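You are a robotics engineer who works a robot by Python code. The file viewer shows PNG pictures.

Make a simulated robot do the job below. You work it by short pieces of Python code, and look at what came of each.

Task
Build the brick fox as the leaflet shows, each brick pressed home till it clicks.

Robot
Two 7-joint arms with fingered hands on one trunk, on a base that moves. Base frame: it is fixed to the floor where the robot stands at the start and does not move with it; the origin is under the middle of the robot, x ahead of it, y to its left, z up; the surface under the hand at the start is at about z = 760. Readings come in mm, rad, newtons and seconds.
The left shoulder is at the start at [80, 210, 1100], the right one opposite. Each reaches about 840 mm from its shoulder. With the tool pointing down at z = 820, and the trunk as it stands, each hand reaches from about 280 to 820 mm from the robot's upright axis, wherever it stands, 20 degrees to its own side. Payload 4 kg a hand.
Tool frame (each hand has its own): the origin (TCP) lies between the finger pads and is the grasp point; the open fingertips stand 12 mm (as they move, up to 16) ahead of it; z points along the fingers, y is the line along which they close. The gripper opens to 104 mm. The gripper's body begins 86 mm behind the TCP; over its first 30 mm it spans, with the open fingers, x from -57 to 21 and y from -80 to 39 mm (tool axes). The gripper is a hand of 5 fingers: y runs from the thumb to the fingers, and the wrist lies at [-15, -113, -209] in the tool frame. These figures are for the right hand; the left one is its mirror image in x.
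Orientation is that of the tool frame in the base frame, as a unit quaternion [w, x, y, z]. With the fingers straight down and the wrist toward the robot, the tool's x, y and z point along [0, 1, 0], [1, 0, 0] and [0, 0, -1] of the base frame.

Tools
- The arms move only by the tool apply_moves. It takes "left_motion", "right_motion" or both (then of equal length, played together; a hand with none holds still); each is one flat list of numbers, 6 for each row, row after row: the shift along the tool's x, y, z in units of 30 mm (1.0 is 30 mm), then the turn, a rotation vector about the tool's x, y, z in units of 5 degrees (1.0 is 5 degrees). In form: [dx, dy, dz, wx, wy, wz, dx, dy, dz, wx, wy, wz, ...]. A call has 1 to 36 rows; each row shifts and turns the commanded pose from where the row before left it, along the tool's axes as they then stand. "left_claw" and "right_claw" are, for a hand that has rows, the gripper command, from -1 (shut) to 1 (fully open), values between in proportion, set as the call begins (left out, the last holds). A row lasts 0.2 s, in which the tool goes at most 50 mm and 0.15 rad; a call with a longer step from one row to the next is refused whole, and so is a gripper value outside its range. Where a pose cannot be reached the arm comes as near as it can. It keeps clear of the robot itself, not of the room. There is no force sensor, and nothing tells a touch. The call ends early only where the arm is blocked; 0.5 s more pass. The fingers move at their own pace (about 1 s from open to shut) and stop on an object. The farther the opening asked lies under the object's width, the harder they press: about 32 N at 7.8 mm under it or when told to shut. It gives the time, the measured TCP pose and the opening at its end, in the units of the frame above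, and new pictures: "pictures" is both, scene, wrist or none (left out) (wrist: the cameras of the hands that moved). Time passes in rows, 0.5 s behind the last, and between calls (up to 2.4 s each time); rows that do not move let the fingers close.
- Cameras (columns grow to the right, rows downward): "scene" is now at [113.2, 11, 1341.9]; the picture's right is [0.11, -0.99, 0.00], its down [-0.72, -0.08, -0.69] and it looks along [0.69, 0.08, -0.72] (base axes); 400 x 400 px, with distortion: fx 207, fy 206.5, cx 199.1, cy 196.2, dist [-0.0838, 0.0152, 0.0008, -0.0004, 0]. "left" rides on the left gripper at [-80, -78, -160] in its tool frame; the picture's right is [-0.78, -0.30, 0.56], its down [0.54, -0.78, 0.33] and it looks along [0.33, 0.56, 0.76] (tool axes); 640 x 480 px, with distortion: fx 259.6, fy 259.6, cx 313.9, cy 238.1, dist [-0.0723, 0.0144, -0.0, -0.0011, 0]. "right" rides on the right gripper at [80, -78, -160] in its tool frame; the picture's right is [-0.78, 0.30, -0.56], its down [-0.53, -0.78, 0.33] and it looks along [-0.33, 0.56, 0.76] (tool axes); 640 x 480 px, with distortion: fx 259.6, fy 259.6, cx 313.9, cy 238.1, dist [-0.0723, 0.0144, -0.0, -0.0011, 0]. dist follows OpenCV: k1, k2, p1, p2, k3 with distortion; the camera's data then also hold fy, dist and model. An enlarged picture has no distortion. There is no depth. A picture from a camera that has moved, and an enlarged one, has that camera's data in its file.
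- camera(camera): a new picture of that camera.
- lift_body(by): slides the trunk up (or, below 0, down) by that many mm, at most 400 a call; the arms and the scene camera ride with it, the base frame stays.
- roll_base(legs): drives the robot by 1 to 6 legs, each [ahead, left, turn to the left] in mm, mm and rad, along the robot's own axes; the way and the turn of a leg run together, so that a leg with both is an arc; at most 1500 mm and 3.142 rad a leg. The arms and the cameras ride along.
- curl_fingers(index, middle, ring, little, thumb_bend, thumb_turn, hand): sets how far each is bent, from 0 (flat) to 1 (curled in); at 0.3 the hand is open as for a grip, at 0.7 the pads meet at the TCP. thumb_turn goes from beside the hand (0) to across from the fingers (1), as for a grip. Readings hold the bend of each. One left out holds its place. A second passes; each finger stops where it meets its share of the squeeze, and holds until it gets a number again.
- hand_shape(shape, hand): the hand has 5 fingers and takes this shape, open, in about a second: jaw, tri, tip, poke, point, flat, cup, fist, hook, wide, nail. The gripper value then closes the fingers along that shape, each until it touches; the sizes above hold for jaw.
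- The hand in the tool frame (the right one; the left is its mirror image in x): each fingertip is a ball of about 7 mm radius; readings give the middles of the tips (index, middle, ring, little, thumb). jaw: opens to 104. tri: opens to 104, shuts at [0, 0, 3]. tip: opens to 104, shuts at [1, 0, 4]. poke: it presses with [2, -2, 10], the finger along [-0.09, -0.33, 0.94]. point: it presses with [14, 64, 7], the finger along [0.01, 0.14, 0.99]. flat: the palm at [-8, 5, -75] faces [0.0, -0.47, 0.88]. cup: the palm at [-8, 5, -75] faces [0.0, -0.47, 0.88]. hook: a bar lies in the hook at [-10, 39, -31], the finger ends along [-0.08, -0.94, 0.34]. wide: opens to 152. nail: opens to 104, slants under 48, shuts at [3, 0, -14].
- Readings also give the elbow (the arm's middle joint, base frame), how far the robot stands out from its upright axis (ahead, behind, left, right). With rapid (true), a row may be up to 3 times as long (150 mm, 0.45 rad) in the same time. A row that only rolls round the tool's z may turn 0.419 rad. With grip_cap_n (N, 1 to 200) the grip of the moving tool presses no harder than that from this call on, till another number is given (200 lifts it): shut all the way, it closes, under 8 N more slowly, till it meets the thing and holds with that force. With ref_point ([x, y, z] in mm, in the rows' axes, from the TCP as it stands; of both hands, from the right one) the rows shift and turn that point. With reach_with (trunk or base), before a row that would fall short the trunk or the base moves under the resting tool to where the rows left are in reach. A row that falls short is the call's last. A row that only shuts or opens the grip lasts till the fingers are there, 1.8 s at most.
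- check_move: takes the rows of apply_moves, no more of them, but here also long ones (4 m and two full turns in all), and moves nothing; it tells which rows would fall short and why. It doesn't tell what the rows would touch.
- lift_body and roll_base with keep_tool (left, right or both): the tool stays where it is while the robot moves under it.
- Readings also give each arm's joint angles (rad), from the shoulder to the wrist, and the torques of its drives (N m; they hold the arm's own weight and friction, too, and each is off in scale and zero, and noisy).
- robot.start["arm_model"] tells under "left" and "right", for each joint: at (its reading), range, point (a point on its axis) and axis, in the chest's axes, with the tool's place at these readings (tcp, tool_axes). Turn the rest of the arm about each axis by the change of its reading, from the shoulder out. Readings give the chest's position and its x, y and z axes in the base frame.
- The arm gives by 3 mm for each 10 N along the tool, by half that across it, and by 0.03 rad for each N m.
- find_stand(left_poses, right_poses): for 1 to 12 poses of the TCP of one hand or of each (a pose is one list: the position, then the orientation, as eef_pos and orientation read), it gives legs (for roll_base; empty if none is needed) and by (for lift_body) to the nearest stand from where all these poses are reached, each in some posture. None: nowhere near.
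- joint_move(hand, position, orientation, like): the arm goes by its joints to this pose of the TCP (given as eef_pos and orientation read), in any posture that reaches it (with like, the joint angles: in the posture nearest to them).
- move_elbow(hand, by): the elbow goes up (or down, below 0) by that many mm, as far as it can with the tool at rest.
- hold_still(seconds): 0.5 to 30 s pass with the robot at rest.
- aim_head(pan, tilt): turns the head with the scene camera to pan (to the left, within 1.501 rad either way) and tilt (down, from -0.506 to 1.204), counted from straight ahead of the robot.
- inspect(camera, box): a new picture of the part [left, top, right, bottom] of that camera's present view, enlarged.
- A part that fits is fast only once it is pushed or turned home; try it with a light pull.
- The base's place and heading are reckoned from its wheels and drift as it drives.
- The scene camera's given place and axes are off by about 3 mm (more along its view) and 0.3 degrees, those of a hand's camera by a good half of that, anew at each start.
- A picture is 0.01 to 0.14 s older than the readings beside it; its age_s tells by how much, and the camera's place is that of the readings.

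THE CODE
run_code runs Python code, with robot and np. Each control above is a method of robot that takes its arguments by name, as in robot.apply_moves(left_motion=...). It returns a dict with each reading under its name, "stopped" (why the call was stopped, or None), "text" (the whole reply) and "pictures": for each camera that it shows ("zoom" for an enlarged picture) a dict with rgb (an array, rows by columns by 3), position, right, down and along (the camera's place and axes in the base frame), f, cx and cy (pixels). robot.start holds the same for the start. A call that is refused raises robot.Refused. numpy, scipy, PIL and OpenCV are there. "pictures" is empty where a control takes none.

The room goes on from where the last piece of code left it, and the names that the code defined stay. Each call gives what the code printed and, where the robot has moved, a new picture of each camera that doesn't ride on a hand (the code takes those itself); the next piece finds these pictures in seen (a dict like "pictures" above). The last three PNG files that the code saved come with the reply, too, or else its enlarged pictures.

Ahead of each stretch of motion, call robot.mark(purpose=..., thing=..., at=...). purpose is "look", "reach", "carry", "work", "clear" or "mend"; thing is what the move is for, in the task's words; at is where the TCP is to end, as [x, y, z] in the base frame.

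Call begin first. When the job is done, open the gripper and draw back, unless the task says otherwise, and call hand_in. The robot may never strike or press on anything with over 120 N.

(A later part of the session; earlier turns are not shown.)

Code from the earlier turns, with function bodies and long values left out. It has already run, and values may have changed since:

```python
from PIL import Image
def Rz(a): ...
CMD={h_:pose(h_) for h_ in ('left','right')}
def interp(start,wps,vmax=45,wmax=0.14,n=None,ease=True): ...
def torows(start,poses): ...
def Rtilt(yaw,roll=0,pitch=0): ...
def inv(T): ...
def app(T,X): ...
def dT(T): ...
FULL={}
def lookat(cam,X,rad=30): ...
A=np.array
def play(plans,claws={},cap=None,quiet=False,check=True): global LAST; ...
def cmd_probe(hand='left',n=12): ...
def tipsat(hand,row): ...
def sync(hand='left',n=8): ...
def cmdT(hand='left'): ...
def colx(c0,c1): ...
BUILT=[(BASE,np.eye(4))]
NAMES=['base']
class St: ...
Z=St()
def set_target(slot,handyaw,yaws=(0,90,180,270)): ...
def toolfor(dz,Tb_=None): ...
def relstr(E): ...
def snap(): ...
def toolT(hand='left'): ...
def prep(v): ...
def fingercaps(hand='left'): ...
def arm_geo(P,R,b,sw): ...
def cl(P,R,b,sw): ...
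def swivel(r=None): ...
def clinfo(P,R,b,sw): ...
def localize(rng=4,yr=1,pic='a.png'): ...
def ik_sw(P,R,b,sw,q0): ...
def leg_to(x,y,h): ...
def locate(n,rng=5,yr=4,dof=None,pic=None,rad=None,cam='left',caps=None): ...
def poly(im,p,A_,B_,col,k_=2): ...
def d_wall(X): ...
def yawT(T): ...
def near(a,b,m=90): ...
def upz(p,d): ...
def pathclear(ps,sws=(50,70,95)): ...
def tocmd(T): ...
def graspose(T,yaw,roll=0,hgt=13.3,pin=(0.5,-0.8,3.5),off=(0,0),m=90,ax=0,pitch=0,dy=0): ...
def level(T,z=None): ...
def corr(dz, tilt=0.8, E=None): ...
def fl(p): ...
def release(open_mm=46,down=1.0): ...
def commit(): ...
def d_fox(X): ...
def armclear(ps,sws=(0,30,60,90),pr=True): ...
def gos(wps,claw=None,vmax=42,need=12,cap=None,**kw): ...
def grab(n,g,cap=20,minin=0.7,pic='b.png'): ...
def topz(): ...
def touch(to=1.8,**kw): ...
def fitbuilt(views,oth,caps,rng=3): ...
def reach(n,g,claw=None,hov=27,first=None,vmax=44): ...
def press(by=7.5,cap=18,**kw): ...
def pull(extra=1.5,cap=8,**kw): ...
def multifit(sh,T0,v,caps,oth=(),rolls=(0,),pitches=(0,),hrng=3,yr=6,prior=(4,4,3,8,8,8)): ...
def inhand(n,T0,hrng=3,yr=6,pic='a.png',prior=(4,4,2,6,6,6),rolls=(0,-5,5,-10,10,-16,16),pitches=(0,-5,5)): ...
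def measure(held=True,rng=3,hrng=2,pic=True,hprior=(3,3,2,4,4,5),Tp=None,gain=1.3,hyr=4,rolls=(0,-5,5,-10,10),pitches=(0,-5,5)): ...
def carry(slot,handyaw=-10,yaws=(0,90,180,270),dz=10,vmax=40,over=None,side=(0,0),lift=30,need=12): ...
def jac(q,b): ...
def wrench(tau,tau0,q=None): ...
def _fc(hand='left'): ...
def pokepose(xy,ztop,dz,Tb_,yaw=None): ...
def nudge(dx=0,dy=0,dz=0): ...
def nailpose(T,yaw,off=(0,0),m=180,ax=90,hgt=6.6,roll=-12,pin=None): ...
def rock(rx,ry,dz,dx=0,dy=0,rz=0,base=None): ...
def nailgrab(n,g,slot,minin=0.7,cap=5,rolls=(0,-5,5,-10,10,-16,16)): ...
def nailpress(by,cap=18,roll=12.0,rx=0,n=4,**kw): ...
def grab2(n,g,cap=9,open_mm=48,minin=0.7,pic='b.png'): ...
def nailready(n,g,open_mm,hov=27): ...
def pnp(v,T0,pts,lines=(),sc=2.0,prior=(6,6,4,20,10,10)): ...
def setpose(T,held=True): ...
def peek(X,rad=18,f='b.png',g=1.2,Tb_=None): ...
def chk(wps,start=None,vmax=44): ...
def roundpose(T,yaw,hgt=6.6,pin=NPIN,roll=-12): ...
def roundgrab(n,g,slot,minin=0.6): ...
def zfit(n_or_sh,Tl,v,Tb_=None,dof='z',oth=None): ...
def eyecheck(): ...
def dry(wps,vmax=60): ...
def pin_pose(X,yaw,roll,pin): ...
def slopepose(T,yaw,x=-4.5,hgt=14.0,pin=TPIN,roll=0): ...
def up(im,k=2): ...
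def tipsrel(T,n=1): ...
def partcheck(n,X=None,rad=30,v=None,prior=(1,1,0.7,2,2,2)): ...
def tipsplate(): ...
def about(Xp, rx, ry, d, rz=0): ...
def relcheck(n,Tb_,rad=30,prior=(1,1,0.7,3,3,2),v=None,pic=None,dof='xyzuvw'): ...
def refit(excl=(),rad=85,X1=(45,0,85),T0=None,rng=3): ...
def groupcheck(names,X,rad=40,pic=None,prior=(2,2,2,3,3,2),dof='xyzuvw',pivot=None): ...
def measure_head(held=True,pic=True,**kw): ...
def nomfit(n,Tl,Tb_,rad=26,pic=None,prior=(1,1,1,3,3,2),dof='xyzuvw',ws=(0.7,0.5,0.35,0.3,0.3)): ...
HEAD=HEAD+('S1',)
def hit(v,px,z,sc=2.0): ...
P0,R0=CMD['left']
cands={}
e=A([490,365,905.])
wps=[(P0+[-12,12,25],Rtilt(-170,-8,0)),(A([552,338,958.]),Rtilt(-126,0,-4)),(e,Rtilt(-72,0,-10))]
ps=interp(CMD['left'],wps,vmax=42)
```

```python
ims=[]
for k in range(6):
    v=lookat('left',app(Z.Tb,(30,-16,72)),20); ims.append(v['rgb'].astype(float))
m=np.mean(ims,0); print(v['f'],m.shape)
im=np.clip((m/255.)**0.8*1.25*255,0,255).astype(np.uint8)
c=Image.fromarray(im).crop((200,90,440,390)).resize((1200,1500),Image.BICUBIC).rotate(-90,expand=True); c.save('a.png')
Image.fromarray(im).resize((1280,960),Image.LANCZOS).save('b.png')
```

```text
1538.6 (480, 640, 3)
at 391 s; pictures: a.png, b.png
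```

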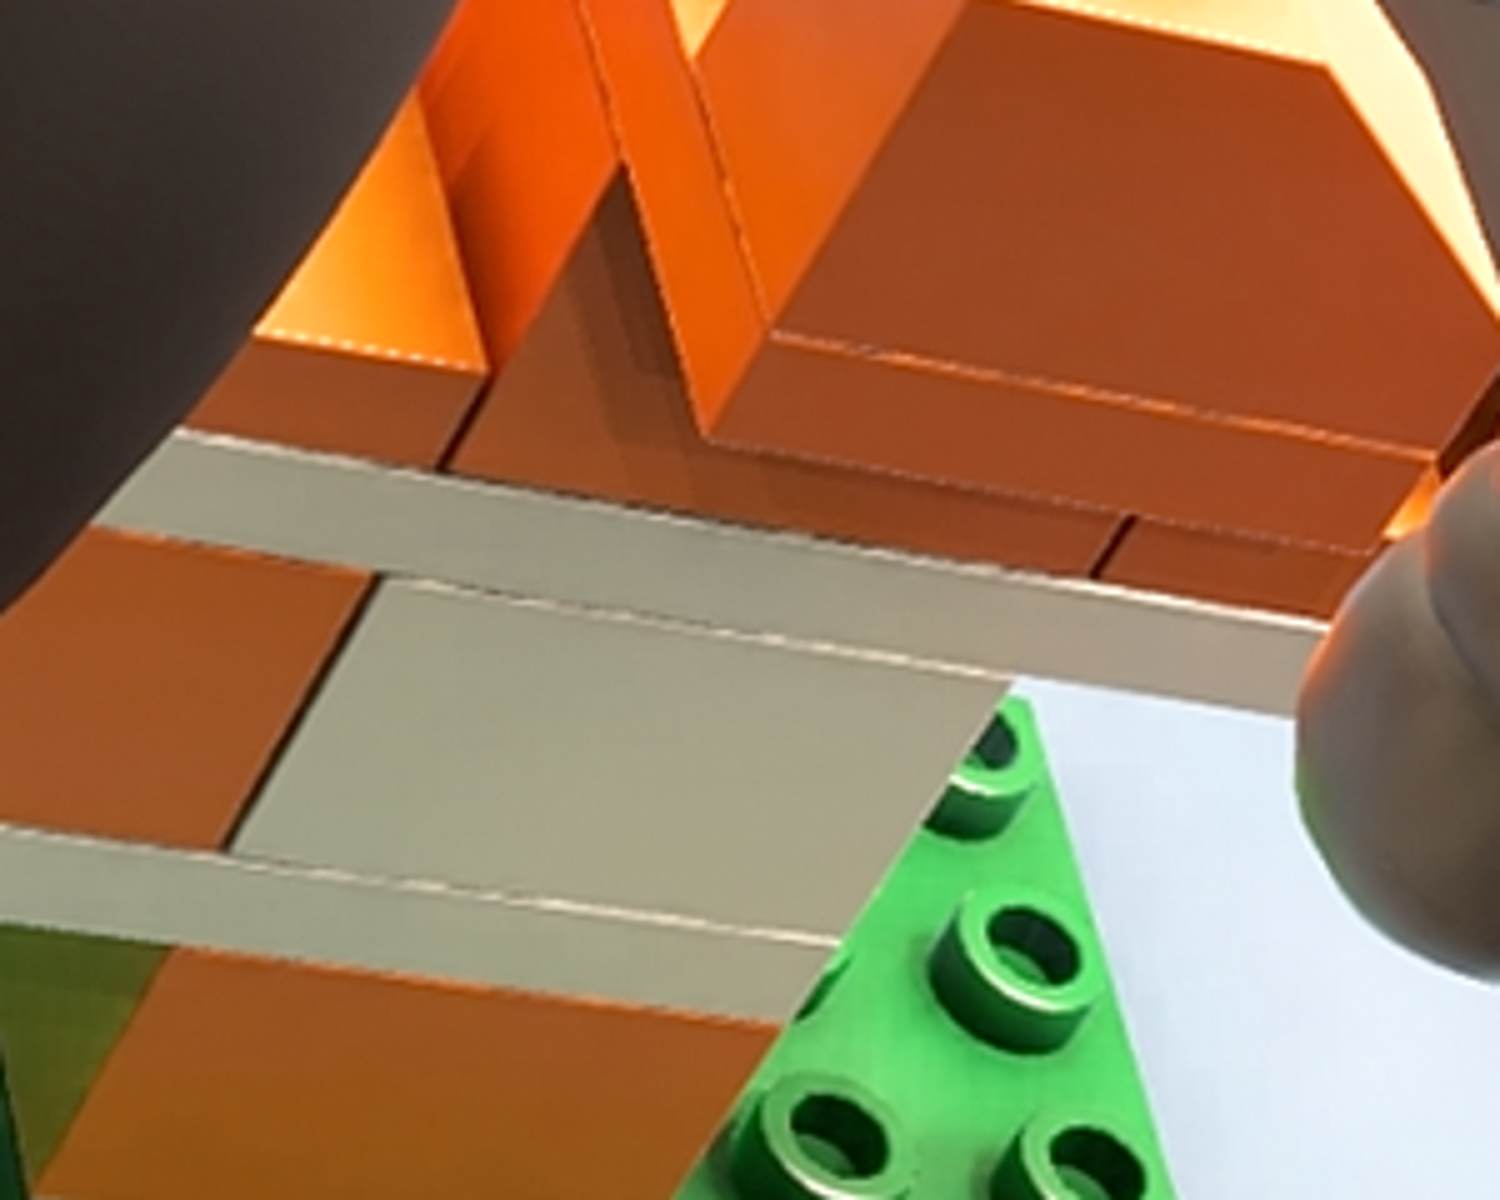

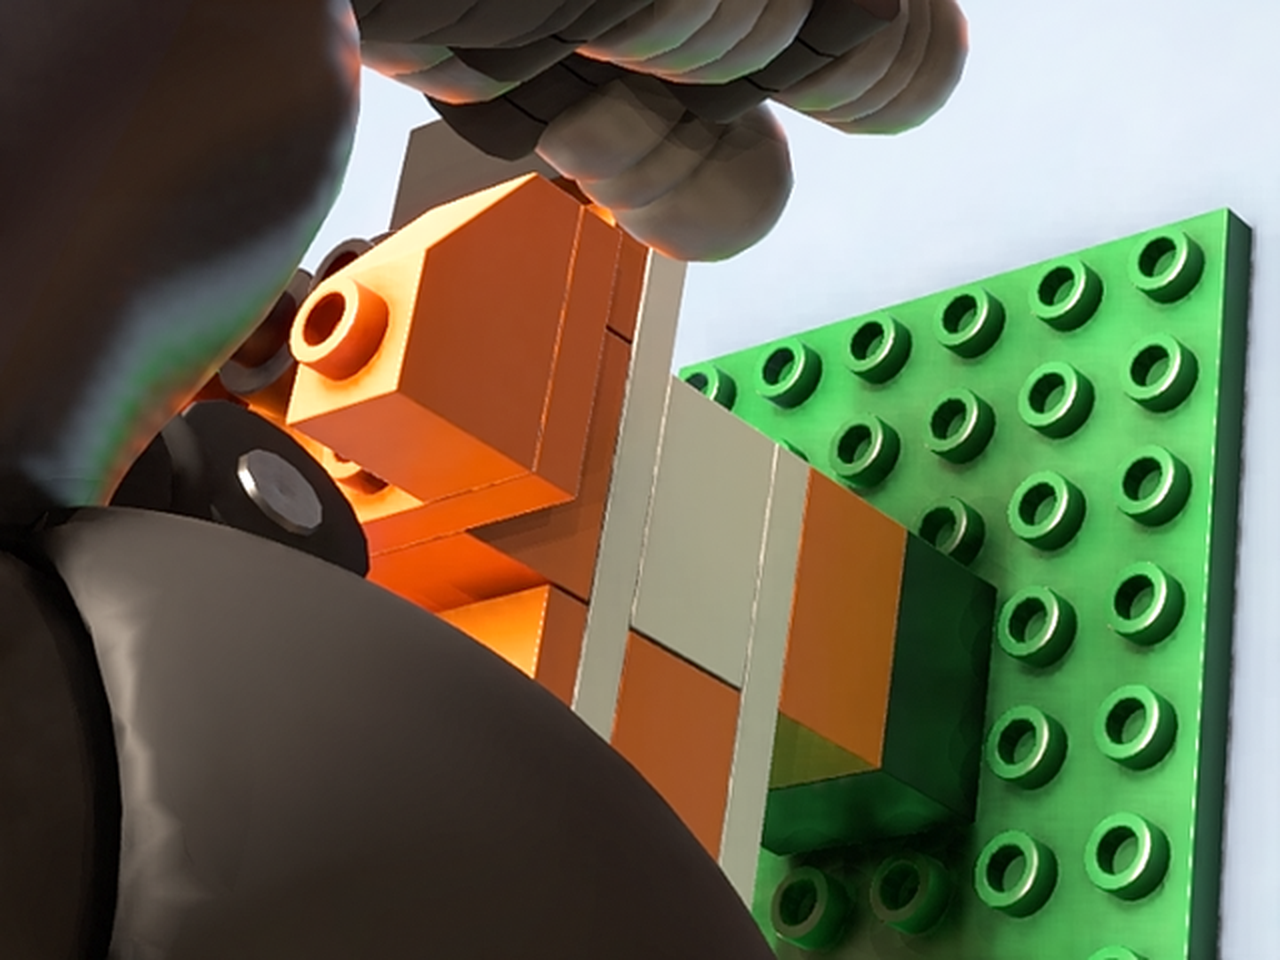

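```python
Z.Tb0=level(Z.Tb0,Z.Tb0[2,3])
Rt=Rtilt(-92,0,0)
tg=app(Z.Tb0,(14,-5,136))
wps=[(A([550,328,932.]),Rtilt(-82,0,-5)),(app(Z.Tb0,(13,-9,160)),Rt),(tg,Rt)]
ps=interp(CMD['left'],wps,vmax=35); print(len(ps)); armclear(ps)
print(robot.check_move(left_motion=torows(CMD['left'],ps))['text'][:200])
for P,R in ps: print(app(inv(Z.Tb0),P).round(0))
```

```text
6
  clear fox/leaflet/wall/left wall [ 95. 303. 278. 145.]
every row is in reach
left fingertips at the last pose, as now bent (base frame): [[600.0, 239.0, 893.0], [617.0, 237.0, 893.0], [635.0, 303.0, 951.0], [647.0, 304.0, 958.0], [612.0, 357.0, 894.0]]
[ -40. -114.  156.]
[-25. -87. 169.]
[-10. -58. 172.]
[  7. -23. 167.]
[ 14.  -6. 152.]
[ 14.  -5. 136.]
at 391 s; pictures: scene
```

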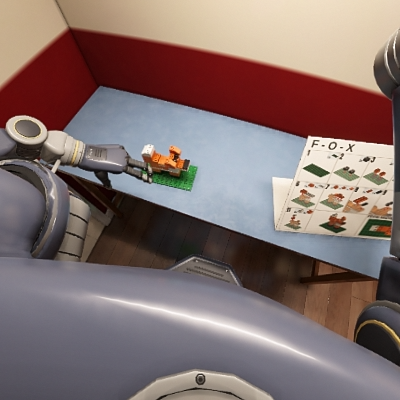

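```python
robot.mark(purpose='reach',thing='head brick of the fox',at=[float(x) for x in tg])
LAST=robot.hand_shape(shape='tip',hand='left')
ps=interp(CMD['left'],wps,vmax=27); print(len(ps))
play({'left':ps},{'left':-1.0},cap=25)
v=refit(excl=HEAD,X1=(20,-10,90))
print(app(inv(Z.Tb)@Z.tT,np.array(LAST['left_fingertips'])).round(1))
print('TCP',app(inv(Z.Tb),Z.tT[:3,3]).round(1))
peek((24,-8,108),30,'a.png')
Image.fromarray(FULL['left']['rgb']).resize((1280,960),Image.LANCZOS).save('c.png')
```

```text
8
left t 394.4 P [609.6 296.8 895.4] yaw -91.9 P-cmd [-1.1 -0.2 -0.3] rot err [0.   0.23 0.05] gap 44.4 stopped None 
   q [1.154, 1.716, -1.936, 1.721, 2.351, -0.925, -1.337] elbow [411.8, 587.4, 1217.8] chest z 1168.3
plate [615.95 312.77 760.13] yaw -92.30 tilt(zx,zy) -0.31 -0.14 0.79 3116
[[ 45.2  -5.8 130.6]
 [ 13.5   4.9 182. ]
 [ 10.9  20.8 189.5]
 [  9.2  31.9 196. ]
 [-14.2  -6.1 132.6]]
TCP [ 17.8  -5.4 135.2]
at 396 s; pictures: scene, a.png, c.png
```

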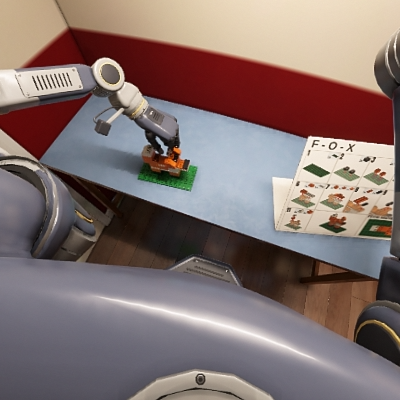

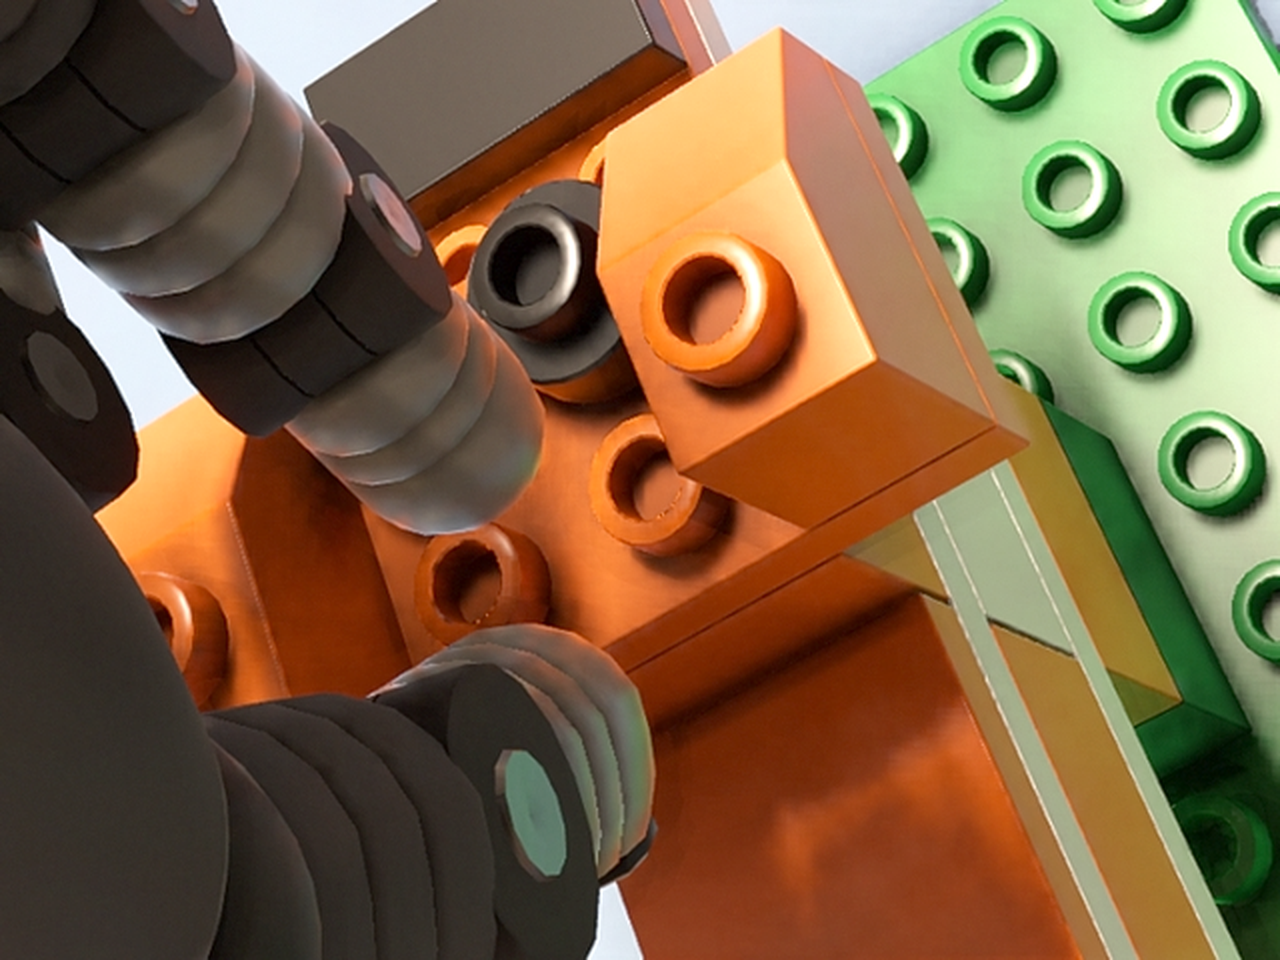

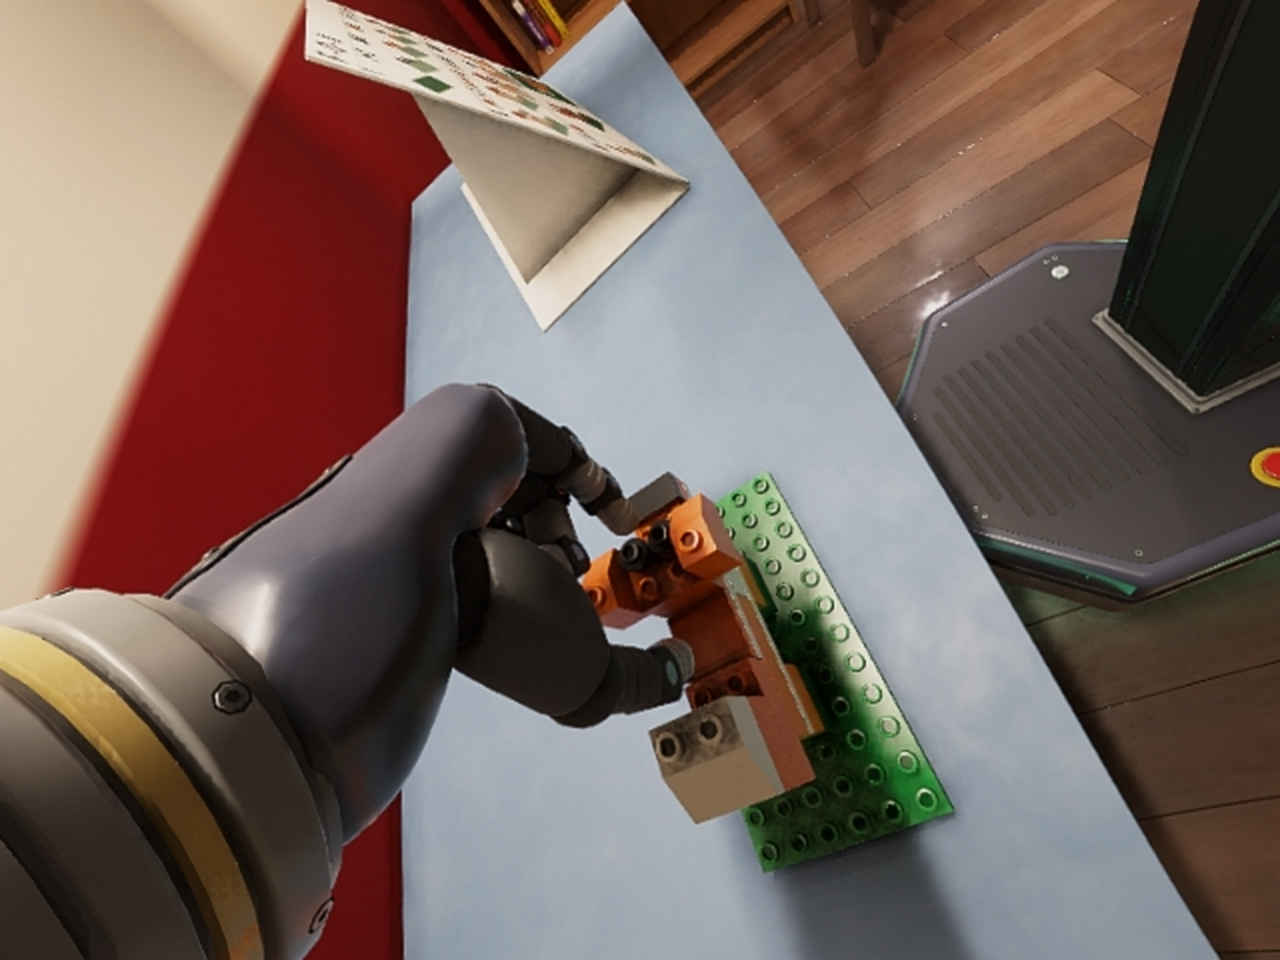

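```python
play({'left':[CMD['left']]})
v=refit(excl=HEAD,X1=(20,-10,90))
print(app(inv(Z.Tb)@Z.tT,np.array(LAST['left_fingertips'])).round(1))
print('TCP',app(inv(Z.Tb),Z.tT[:3,3]).round(1))
for c,r in _fc('left'):
    p=app(inv(Z.Tb),c)
    if p[2]<160: print(p.round(1),round(r,1))
peek((24,-8,112),30,'a.png')
```

```text
left t 396.3 P [609.3 297.2 895.6] yaw -91.9 P-cmd [-1.4  0.2 -0.1] rot err [0.   0.23 0.05] gap 0.0 stopped None 
   q [1.155, 1.716, -1.936, 1.721, 2.351, -0.925, -1.337] elbow [411.8, 587.4, 1217.8] chest z 1168.3
plate [616.08 312.80 760.05] yaw -92.27 tilt(zx,zy) -0.28 -0.15 0.8 3108
[[ 20.   -7.8 131.2]
 [ 13.1   3.6 183.2]
 [ 10.3  19.5 190.3]
 [  8.9  31.4 196.3]
 [  8.5  -5.6 132.5]]
TCP [ 17.5  -5.8 135.4]
[ 20.   -7.8 131.2] 7.6
[ 24.6  -8.6 138.6] 8.3
[ 28.9  -9.4 145.9] 8.9
[ 32.7 -10.1 153.3] 9.6
[  8.5  -5.6 132.5] 7.6
[  4.   -5.5 139.7] 8.9
[ -0.2  -5.5 146.9] 10.3
[ -4.3  -5.4 154.1] 11.6
at 396 s; pictures: scene, a.png
```

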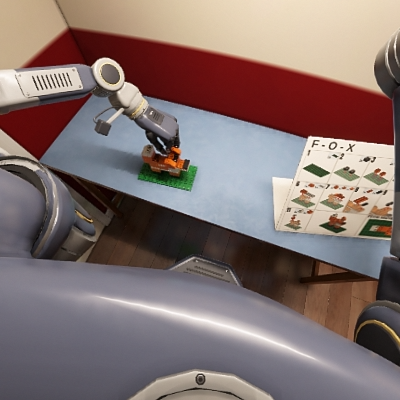

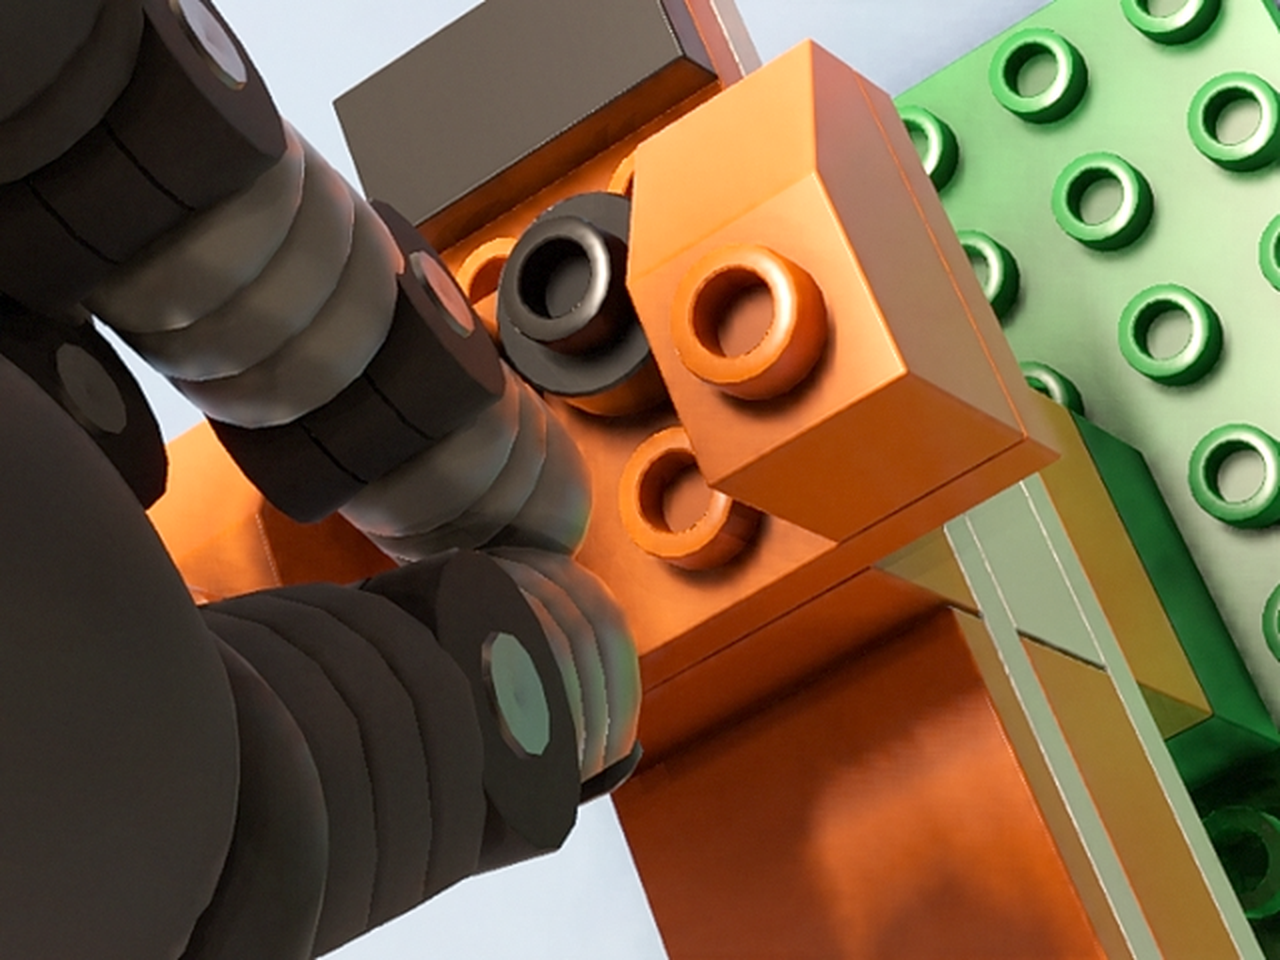

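```python
tg=nudge(1.2,3.4,-15)
robot.mark(purpose='work',thing='head brick of the fox',at=[float(x) for x in tg[0]])
play({'left':[nudge(0.8,2.8,-4),nudge(1.2,3.4,-10),nudge(1.2,3.4,-14),tg]})
v=refit(excl=HEAD,X1=(20,-10,90)); Z.zfree=Z.Tbc[2,3]; print('Tbc',dT(Z.Tbc))
print(app(inv(Z.Tb)@Z.tT,np.array(LAST['left_fingertips'])).round(1))
for n in ('S2',):
    i=NAMES.index(n); nomfit(n,BUILT[i][1],Z.Tb)
vb=peek((24,-12,100),26,'a.png')
```

```text
left t 397.6 P [611.8 294.7 879.6] yaw -91.9 P-cmd [-2.2 -1.  -1.1] rot err [0.   0.23 0.05] gap 0.0 stopped None 
   q [1.14, 1.676, -1.958, 1.698, 2.321, -0.909, -1.346] elbow [416.6, 583.0, 1205.4] chest z 1168.3
plate [616.29 312.46 760.20] yaw -92.32 tilt(zx,zy) -0.36 -0.08 0.79 3132
Tbc [619.23 313.55 760.73] yaw -92.27 tilt(zx,zy) -0.78 -0.06
[[ 18.2  -5.  117.2]
 [ 14.6   6.9 178.4]
 [ 12.2  22.7 184. ]
 [ 11.7  35.8 189.5]
 [ 13.9   1.1 118.4]]
S2 dx 0.47 dy 0.17 dz -0.07 | rx 0.04 ry -0.22 yaw 0.22 {'n': 175, 'inl': 0.98, 'med': 0.046, 'sd': [0.18, 0.29, 0.48, 0.24, 0.28, 0.26]}
at 398 s; pictures: scene, a.png
```

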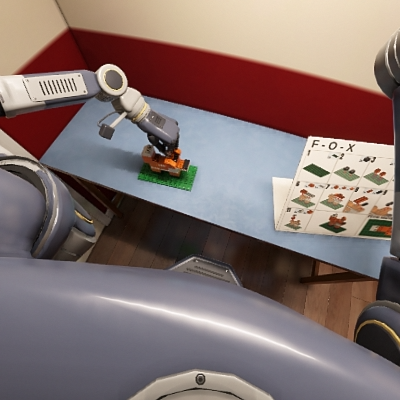

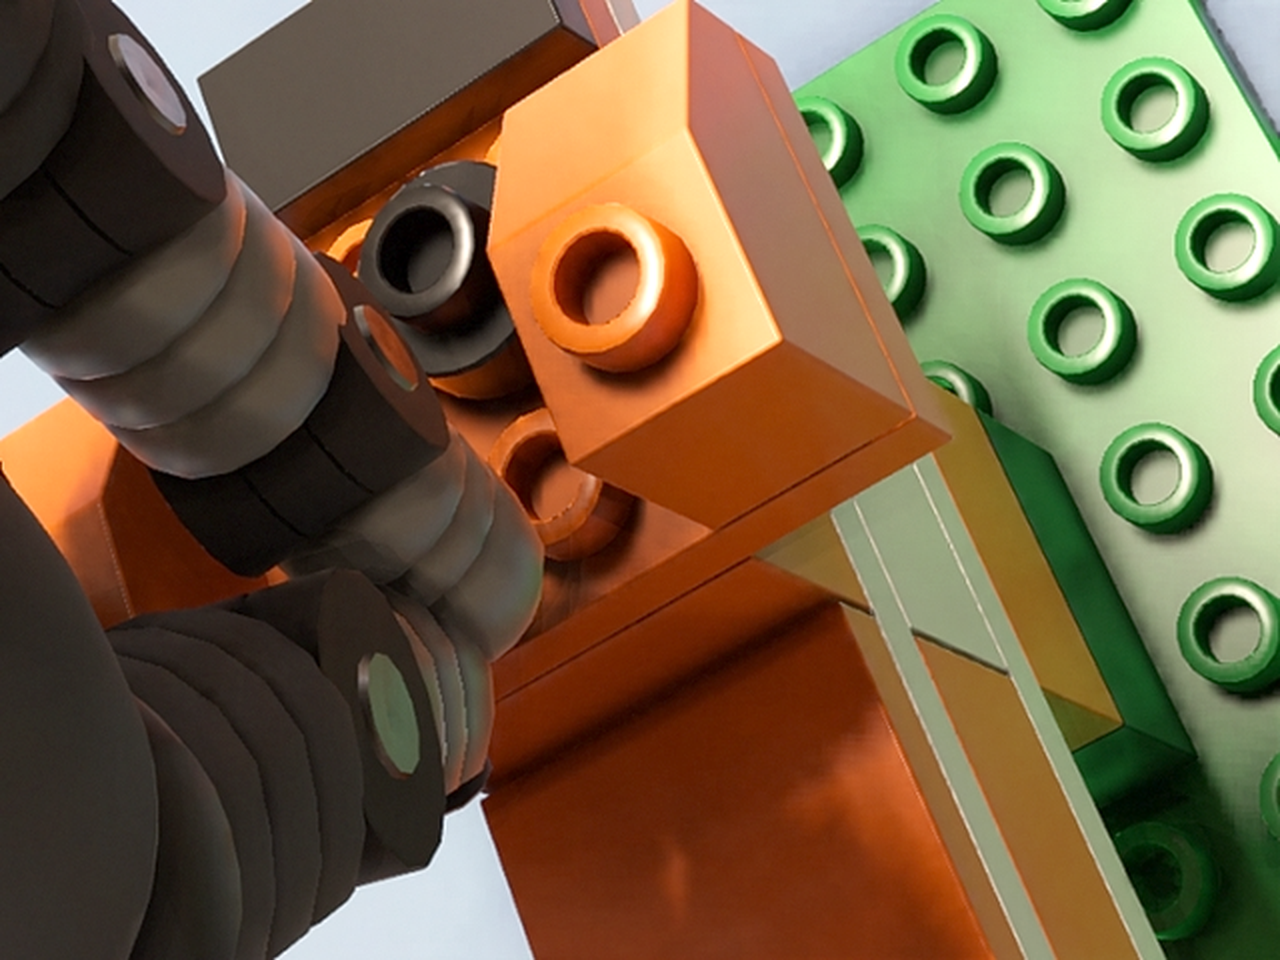

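```python
tg=nudge(2.8,0,-7)
robot.mark(purpose='work',thing='head brick of the fox',at=[float(x) for x in tg[0]])
play({'left':[nudge(2.6,0,-0.8),nudge(2.8,0,-3),nudge(2.8,0,-5.2),tg]})
v=refit(excl=HEAD,X1=(20,-10,90)); print('Tbc',dT(Z.Tbc),'squeeze',Z.zfree-Z.Tbc[2,3])
print(app(inv(Z.Tb)@Z.tT,np.array(LAST['left_fingertips'])).round(1))
for n in ('S2',):
    i=NAMES.index(n); nomfit(n,BUILT[i][1],Z.Tb)
vb=peek((24,-12,100),26,'a.png')
```

```text
left t 398.7 P [613.1 292.2 877.4] yaw -91.8 P-cmd [-0.8 -0.7  3.7] rot err [-0.11  0.12  0.17] gap 0.0 stopped None 
   q [1.129, 1.663, -1.963, 1.693, 2.313, -0.901, -1.34] elbow [423.1, 582.8, 1203.0] chest z 1169.4
plate [616.53 313.26 760.34] yaw -92.28 tilt(zx,zy) -0.19 -0.13 0.79 3023
Tbc [618.46 314.75 756.97] yaw -92.34 tilt(zx,zy) -0.75 -0.19 squeeze 3.7564521578395897
[[ 20.4  -5.1 113. ]
 [ 19.9   8.1 174.4]
 [ 16.9  24.3 181.5]
 [ 16.4  36.4 186.5]
 [ 16.3   3.  115.3]]
S2 dx 0.39 dy -0.03 dz -0.36 | rx 0.54 ry -0.39 yaw 0.25 {'n': 170, 'inl': 0.99, 'med': 0.048, 'sd': [0.18, 0.29, 0.48, 0.24, 0.28, 0.27]}
at 399 s; pictures: scene, a.png
```

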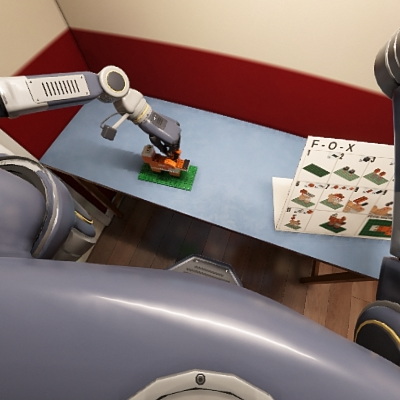

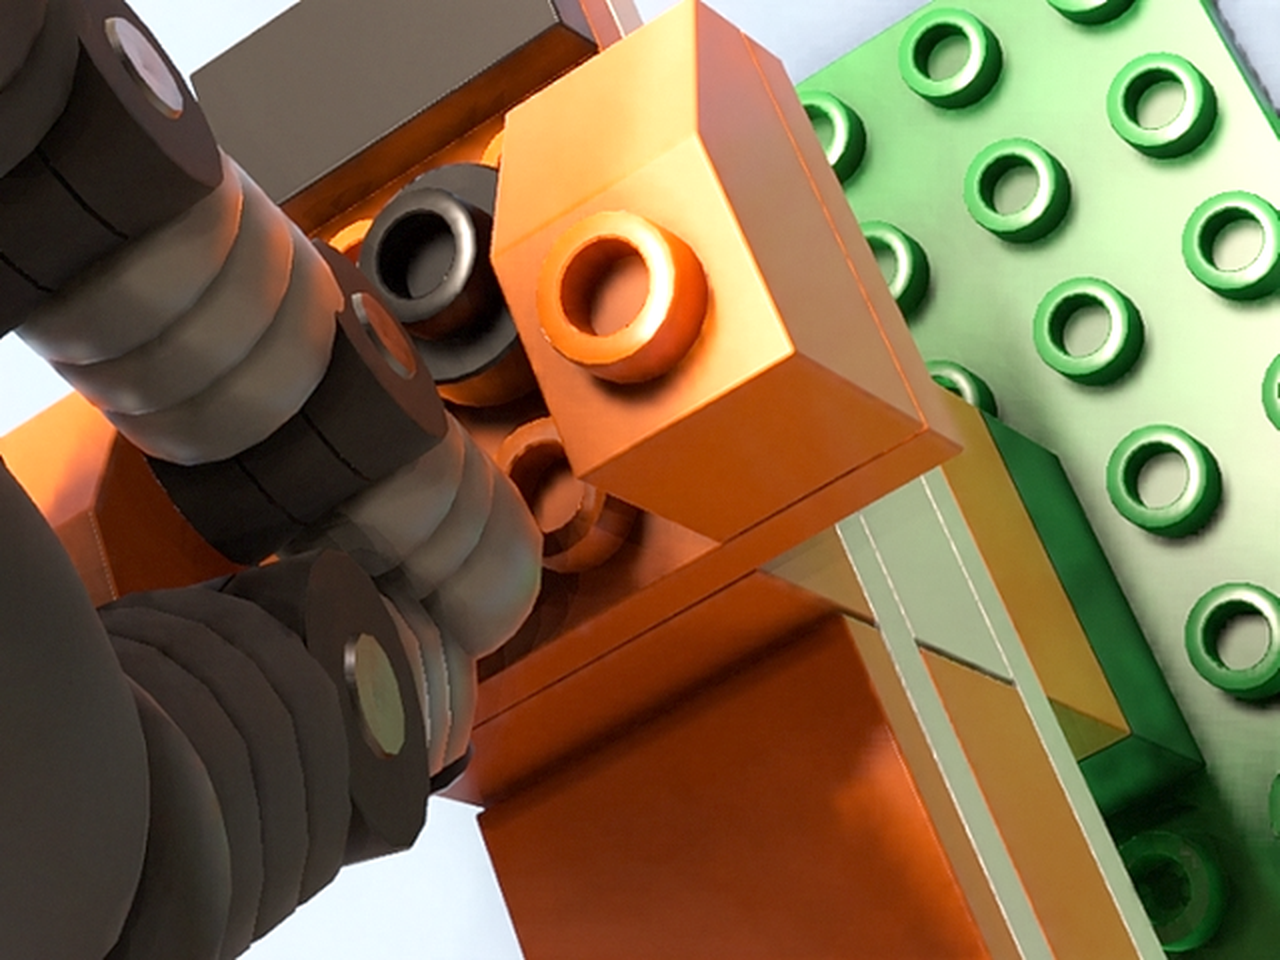

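```python
tg=nudge(0,0,-2.5)
robot.mark(purpose='work',thing='head brick of the fox',at=[float(x) for x in tg[0]])
play({'left':[tg]})
v=refit(excl=HEAD,X1=(20,-10,90)); print('Tbc',dT(Z.Tbc),'squeeze',Z.zfree-Z.Tbc[2,3])
print(app(inv(Z.Tb)@Z.tT,np.array(LAST['left_fingertips'])).round(1))
for n in ('S2',):
    i=NAMES.index(n); nomfit(n,BUILT[i][1],Z.Tb)
vb=peek((24,-12,100),26,'a.png')
```

```text
left t 399.4 P [612.4 292.  872.3] yaw -91.9 P-cmd [-1.5 -0.9  1.1] rot err [-0.11  0.12  0.05] gap 0.0 stopped None 
   q [1.124, 1.669, -1.979, 1.693, 2.325, -0.888, -1.354] elbow [421.5, 580.1, 1205.8] chest z 1167.8
plate [616.40 313.48 759.78] yaw -92.25 tilt(zx,zy) -0.24 -0.04 0.8 3028
Tbc [618.75 314.76 759.26] yaw -92.19 tilt(zx,zy) -0.70 -0.12 squeeze 1.4687292267336716
[[  9.4  -7.9 115.6]
 [ 20.2   7.6 169.6]
 [ 16.3  23.  176. ]
 [ 15.2  35.3 181.8]
 [ 28.8   2.9 116.1]]
S2 dx 0.38 dy -0.08 dz -0.28 | rx 0.52 ry -0.39 yaw 0.22 {'n': 175, 'inl': 0.99, 'med': 0.05, 'sd': [0.18, 0.29, 0.46, 0.24, 0.28, 0.27]}
at 399 s; pictures: scene, a.png
```

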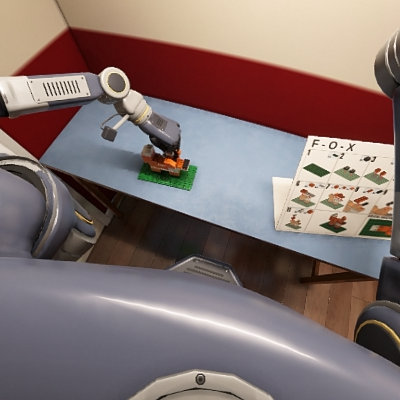

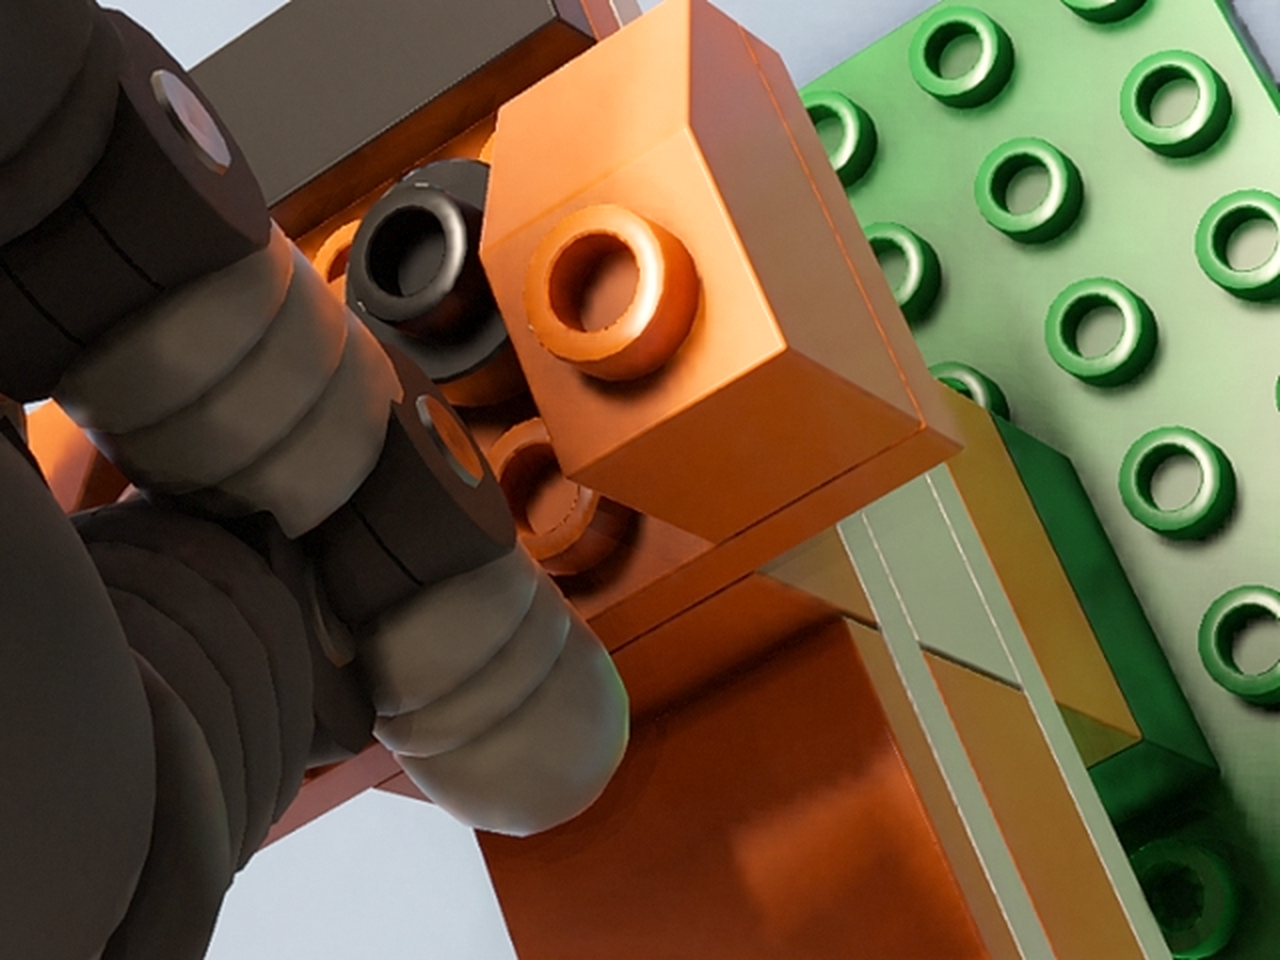

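```python
tg=nudge(0,-14,58)
robot.mark(purpose='clear',thing='head brick of the fox',at=[float(x) for x in tg[0]])
play({'left':[nudge(0,0,4),nudge(0,0,13),nudge(0,0,26)]},quiet=True)
play({'left':[nudge(0,-2,8),nudge(0,-6,18),nudge(0,-11,27),nudge(0,-14,32)]},{'left':1.0},cap=200)
v=refit(excl=HEAD,X1=(20,-10,90))
print(app(inv(Z.Tb)@Z.tT,np.array(LAST['left_fingertips'])).round(1))
for n in ('S2','S1'):
    i=NAMES.index(n); nomfit(n,BUILT[i][1],Z.Tb)
for n in ('E1','E2'): partcheck(n)
groupcheck(HEAD,(24,0,105))
vb=peek((32,0,108),34,'a.png')
vb=peek((0,0,70),100,'b.png')
```

```text
left t 401.9 P [599.5 292.9 930.3] yaw -91.9 P-cmd [-0.4 -0.6  1.1] rot err [0.   0.11 0.05] gap 98.3 stopped None 
   q [1.206, 1.765, -1.838, 1.787, 2.354, -0.983, -1.264] elbow [398.4, 591.4, 1229.7] chest z 1167.1
plate [617.98 314.53 760.42] yaw -92.21 tilt(zx,zy) -0.37 -0.18 0.81 3068
[[ 79.2 -16.5 167.5]
 [ 17.2  -7.5 215.9]
 [ 13.2   9.3 223.9]
 [ 12.8  19.5 229.4]
 [-38.8 -17.3 166.8]]
S2 dx 0.29 dy 0.03 dz -0.41 | rx 0.49 ry 0.02 yaw 0.30 {'n': 172, 'inl': 0.96, 'med': 0.049, 'sd': [0.19, 0.26, 0.56, 0.26, 0.31, 0.27]}
S1 dx 0.02 dy 0.08 dz -0.29 | rx 0.69 ry -0.34 yaw 0.11 {'n': 69, 'inl': 1.0, 'med': 0.021, 'sd': [0.38, 0.34, 0.7, 0.51, 0.49, 0.33]}
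E1 dx -0.15 dy -0.25 dz -0.06 | rx -0.23 ry 0.40 yaw -0.00 96 0.91
E2 dx -0.05 dy -0.25 dz -0.08 | rx -0.51 ry 0.82 yaw -0.00 76 0.91
('OA', 'P24', 'E1', 'E2', 'S2', 'S1') dx 0.30 dy 0.11 dz -0.80 | rx 0.30 ry -0.06 yaw 0.36 {'n': 682, 'inl': 0.92, 'med': 0.072, 'sd': [0.1, 0.09, 0.24, 0.13, 0.12, 0.07]}
at 402 s; pictures: scene, a.png, b.png
```

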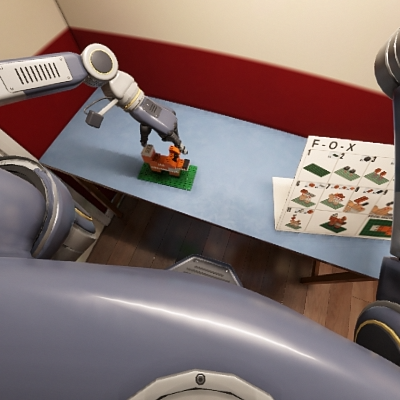

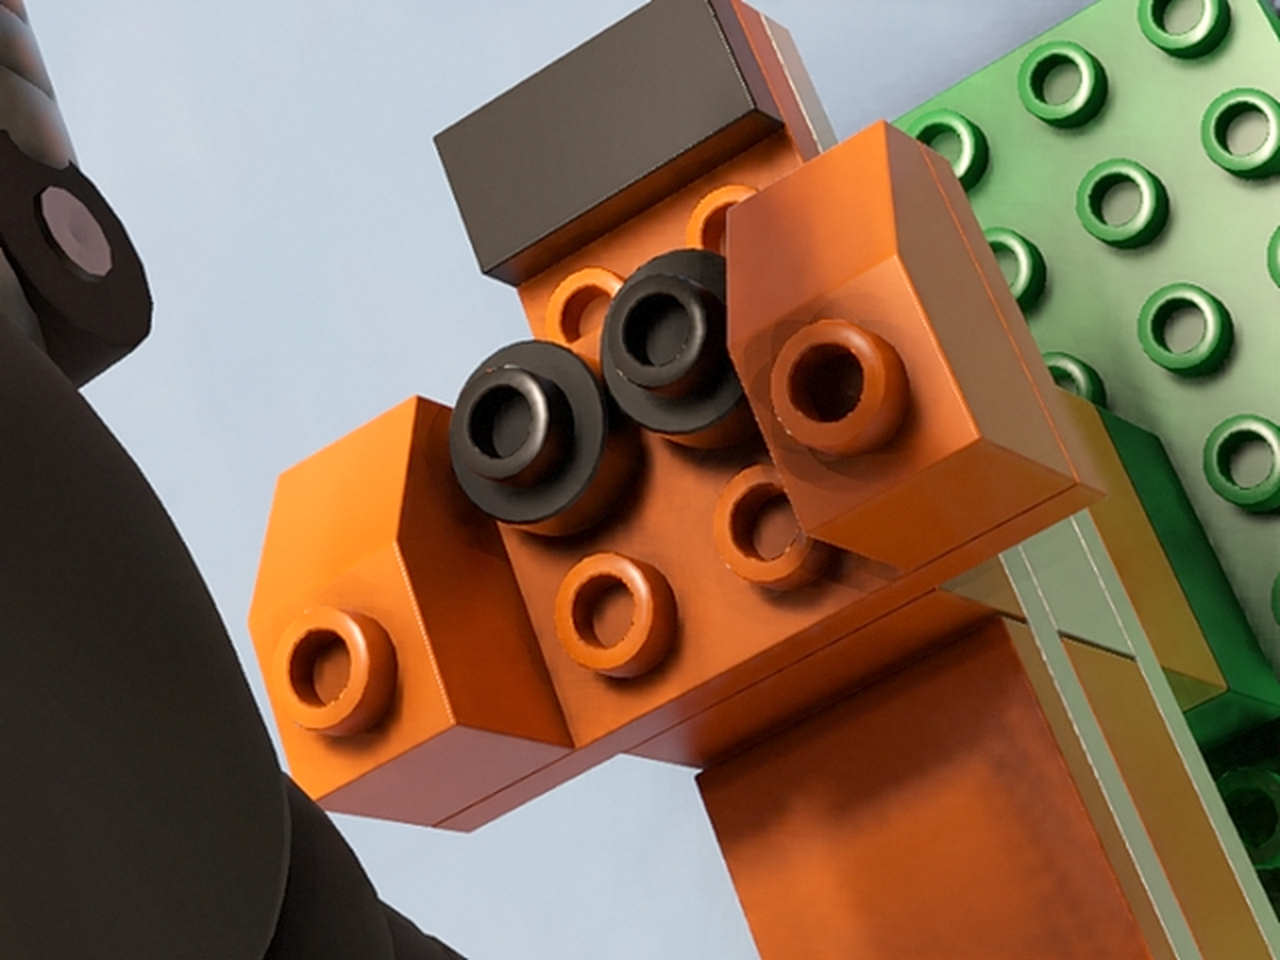

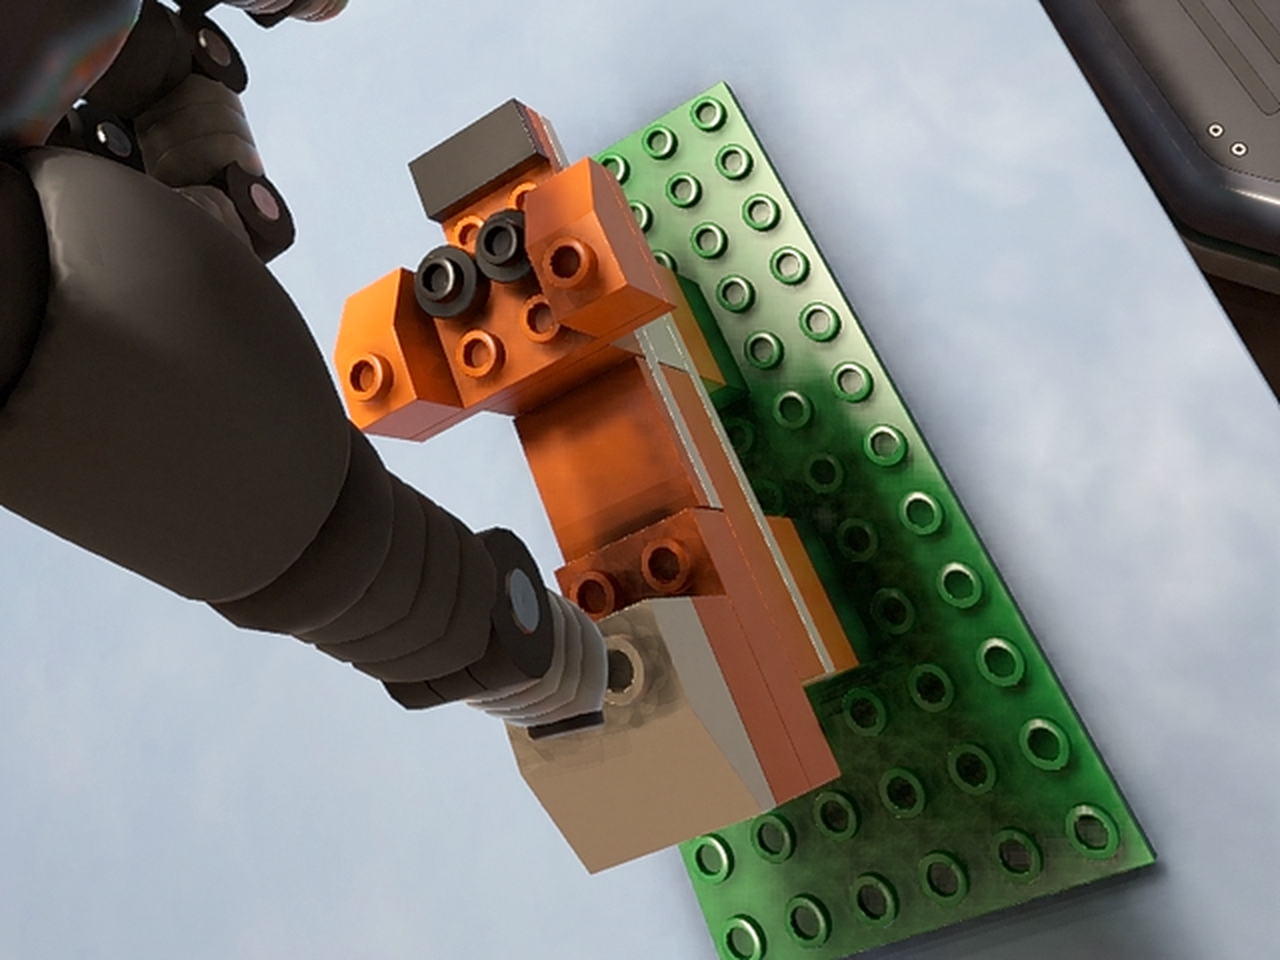

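```python
e=A([492,385,908.])
wps=[(A([545,325,940.]),Rtilt(-82,0,-5)),(e,Rtilt(-72,0,-10))]
ps=interp(CMD['left'],wps,vmax=40); assert armclear(ps)>30
robot.mark(purpose='clear',thing='brick fox',at=[float(x) for x in e])
play({'left':ps},{'left':1.0})
snap()
v=lookat('left',app(Z.Tb,(30,-16,72)),20)
im=np.clip((v['rgb']/255.)**0.8*1.25*255,0,255).astype(np.uint8)
Image.fromarray(im).crop((200,90,440,390)).resize((1200,1500),Image.BICUBIC).rotate(-90,expand=True).save('a.png')
peek((0,0,60),110,'b.png')
z=robot.inspect(camera='scene',box=[130,130,210,210])['pictures']['zoom']
Image.fromarray(z['rgb']).resize((1000,1000),Image.LANCZOS).save('c.png')
```

```text
clear fox/leaflet/wall/left wall [109. 309. 307. 144.]
left t 404.8 P [491.8 383.8 910.2] yaw -71.7 P-cmd [-0.2 -1.2  2.2] rot err [0.09 0.22 0.23] gap 98.7 stopped None 
   q [1.869, 0.545, -1.105, 2.023, 1.543, -2.005, -1.105] elbow [234.5, 459.4, 907.1] chest z 1167.9
at 405 s; pictures: scene, a.png, b.png, c.png
```

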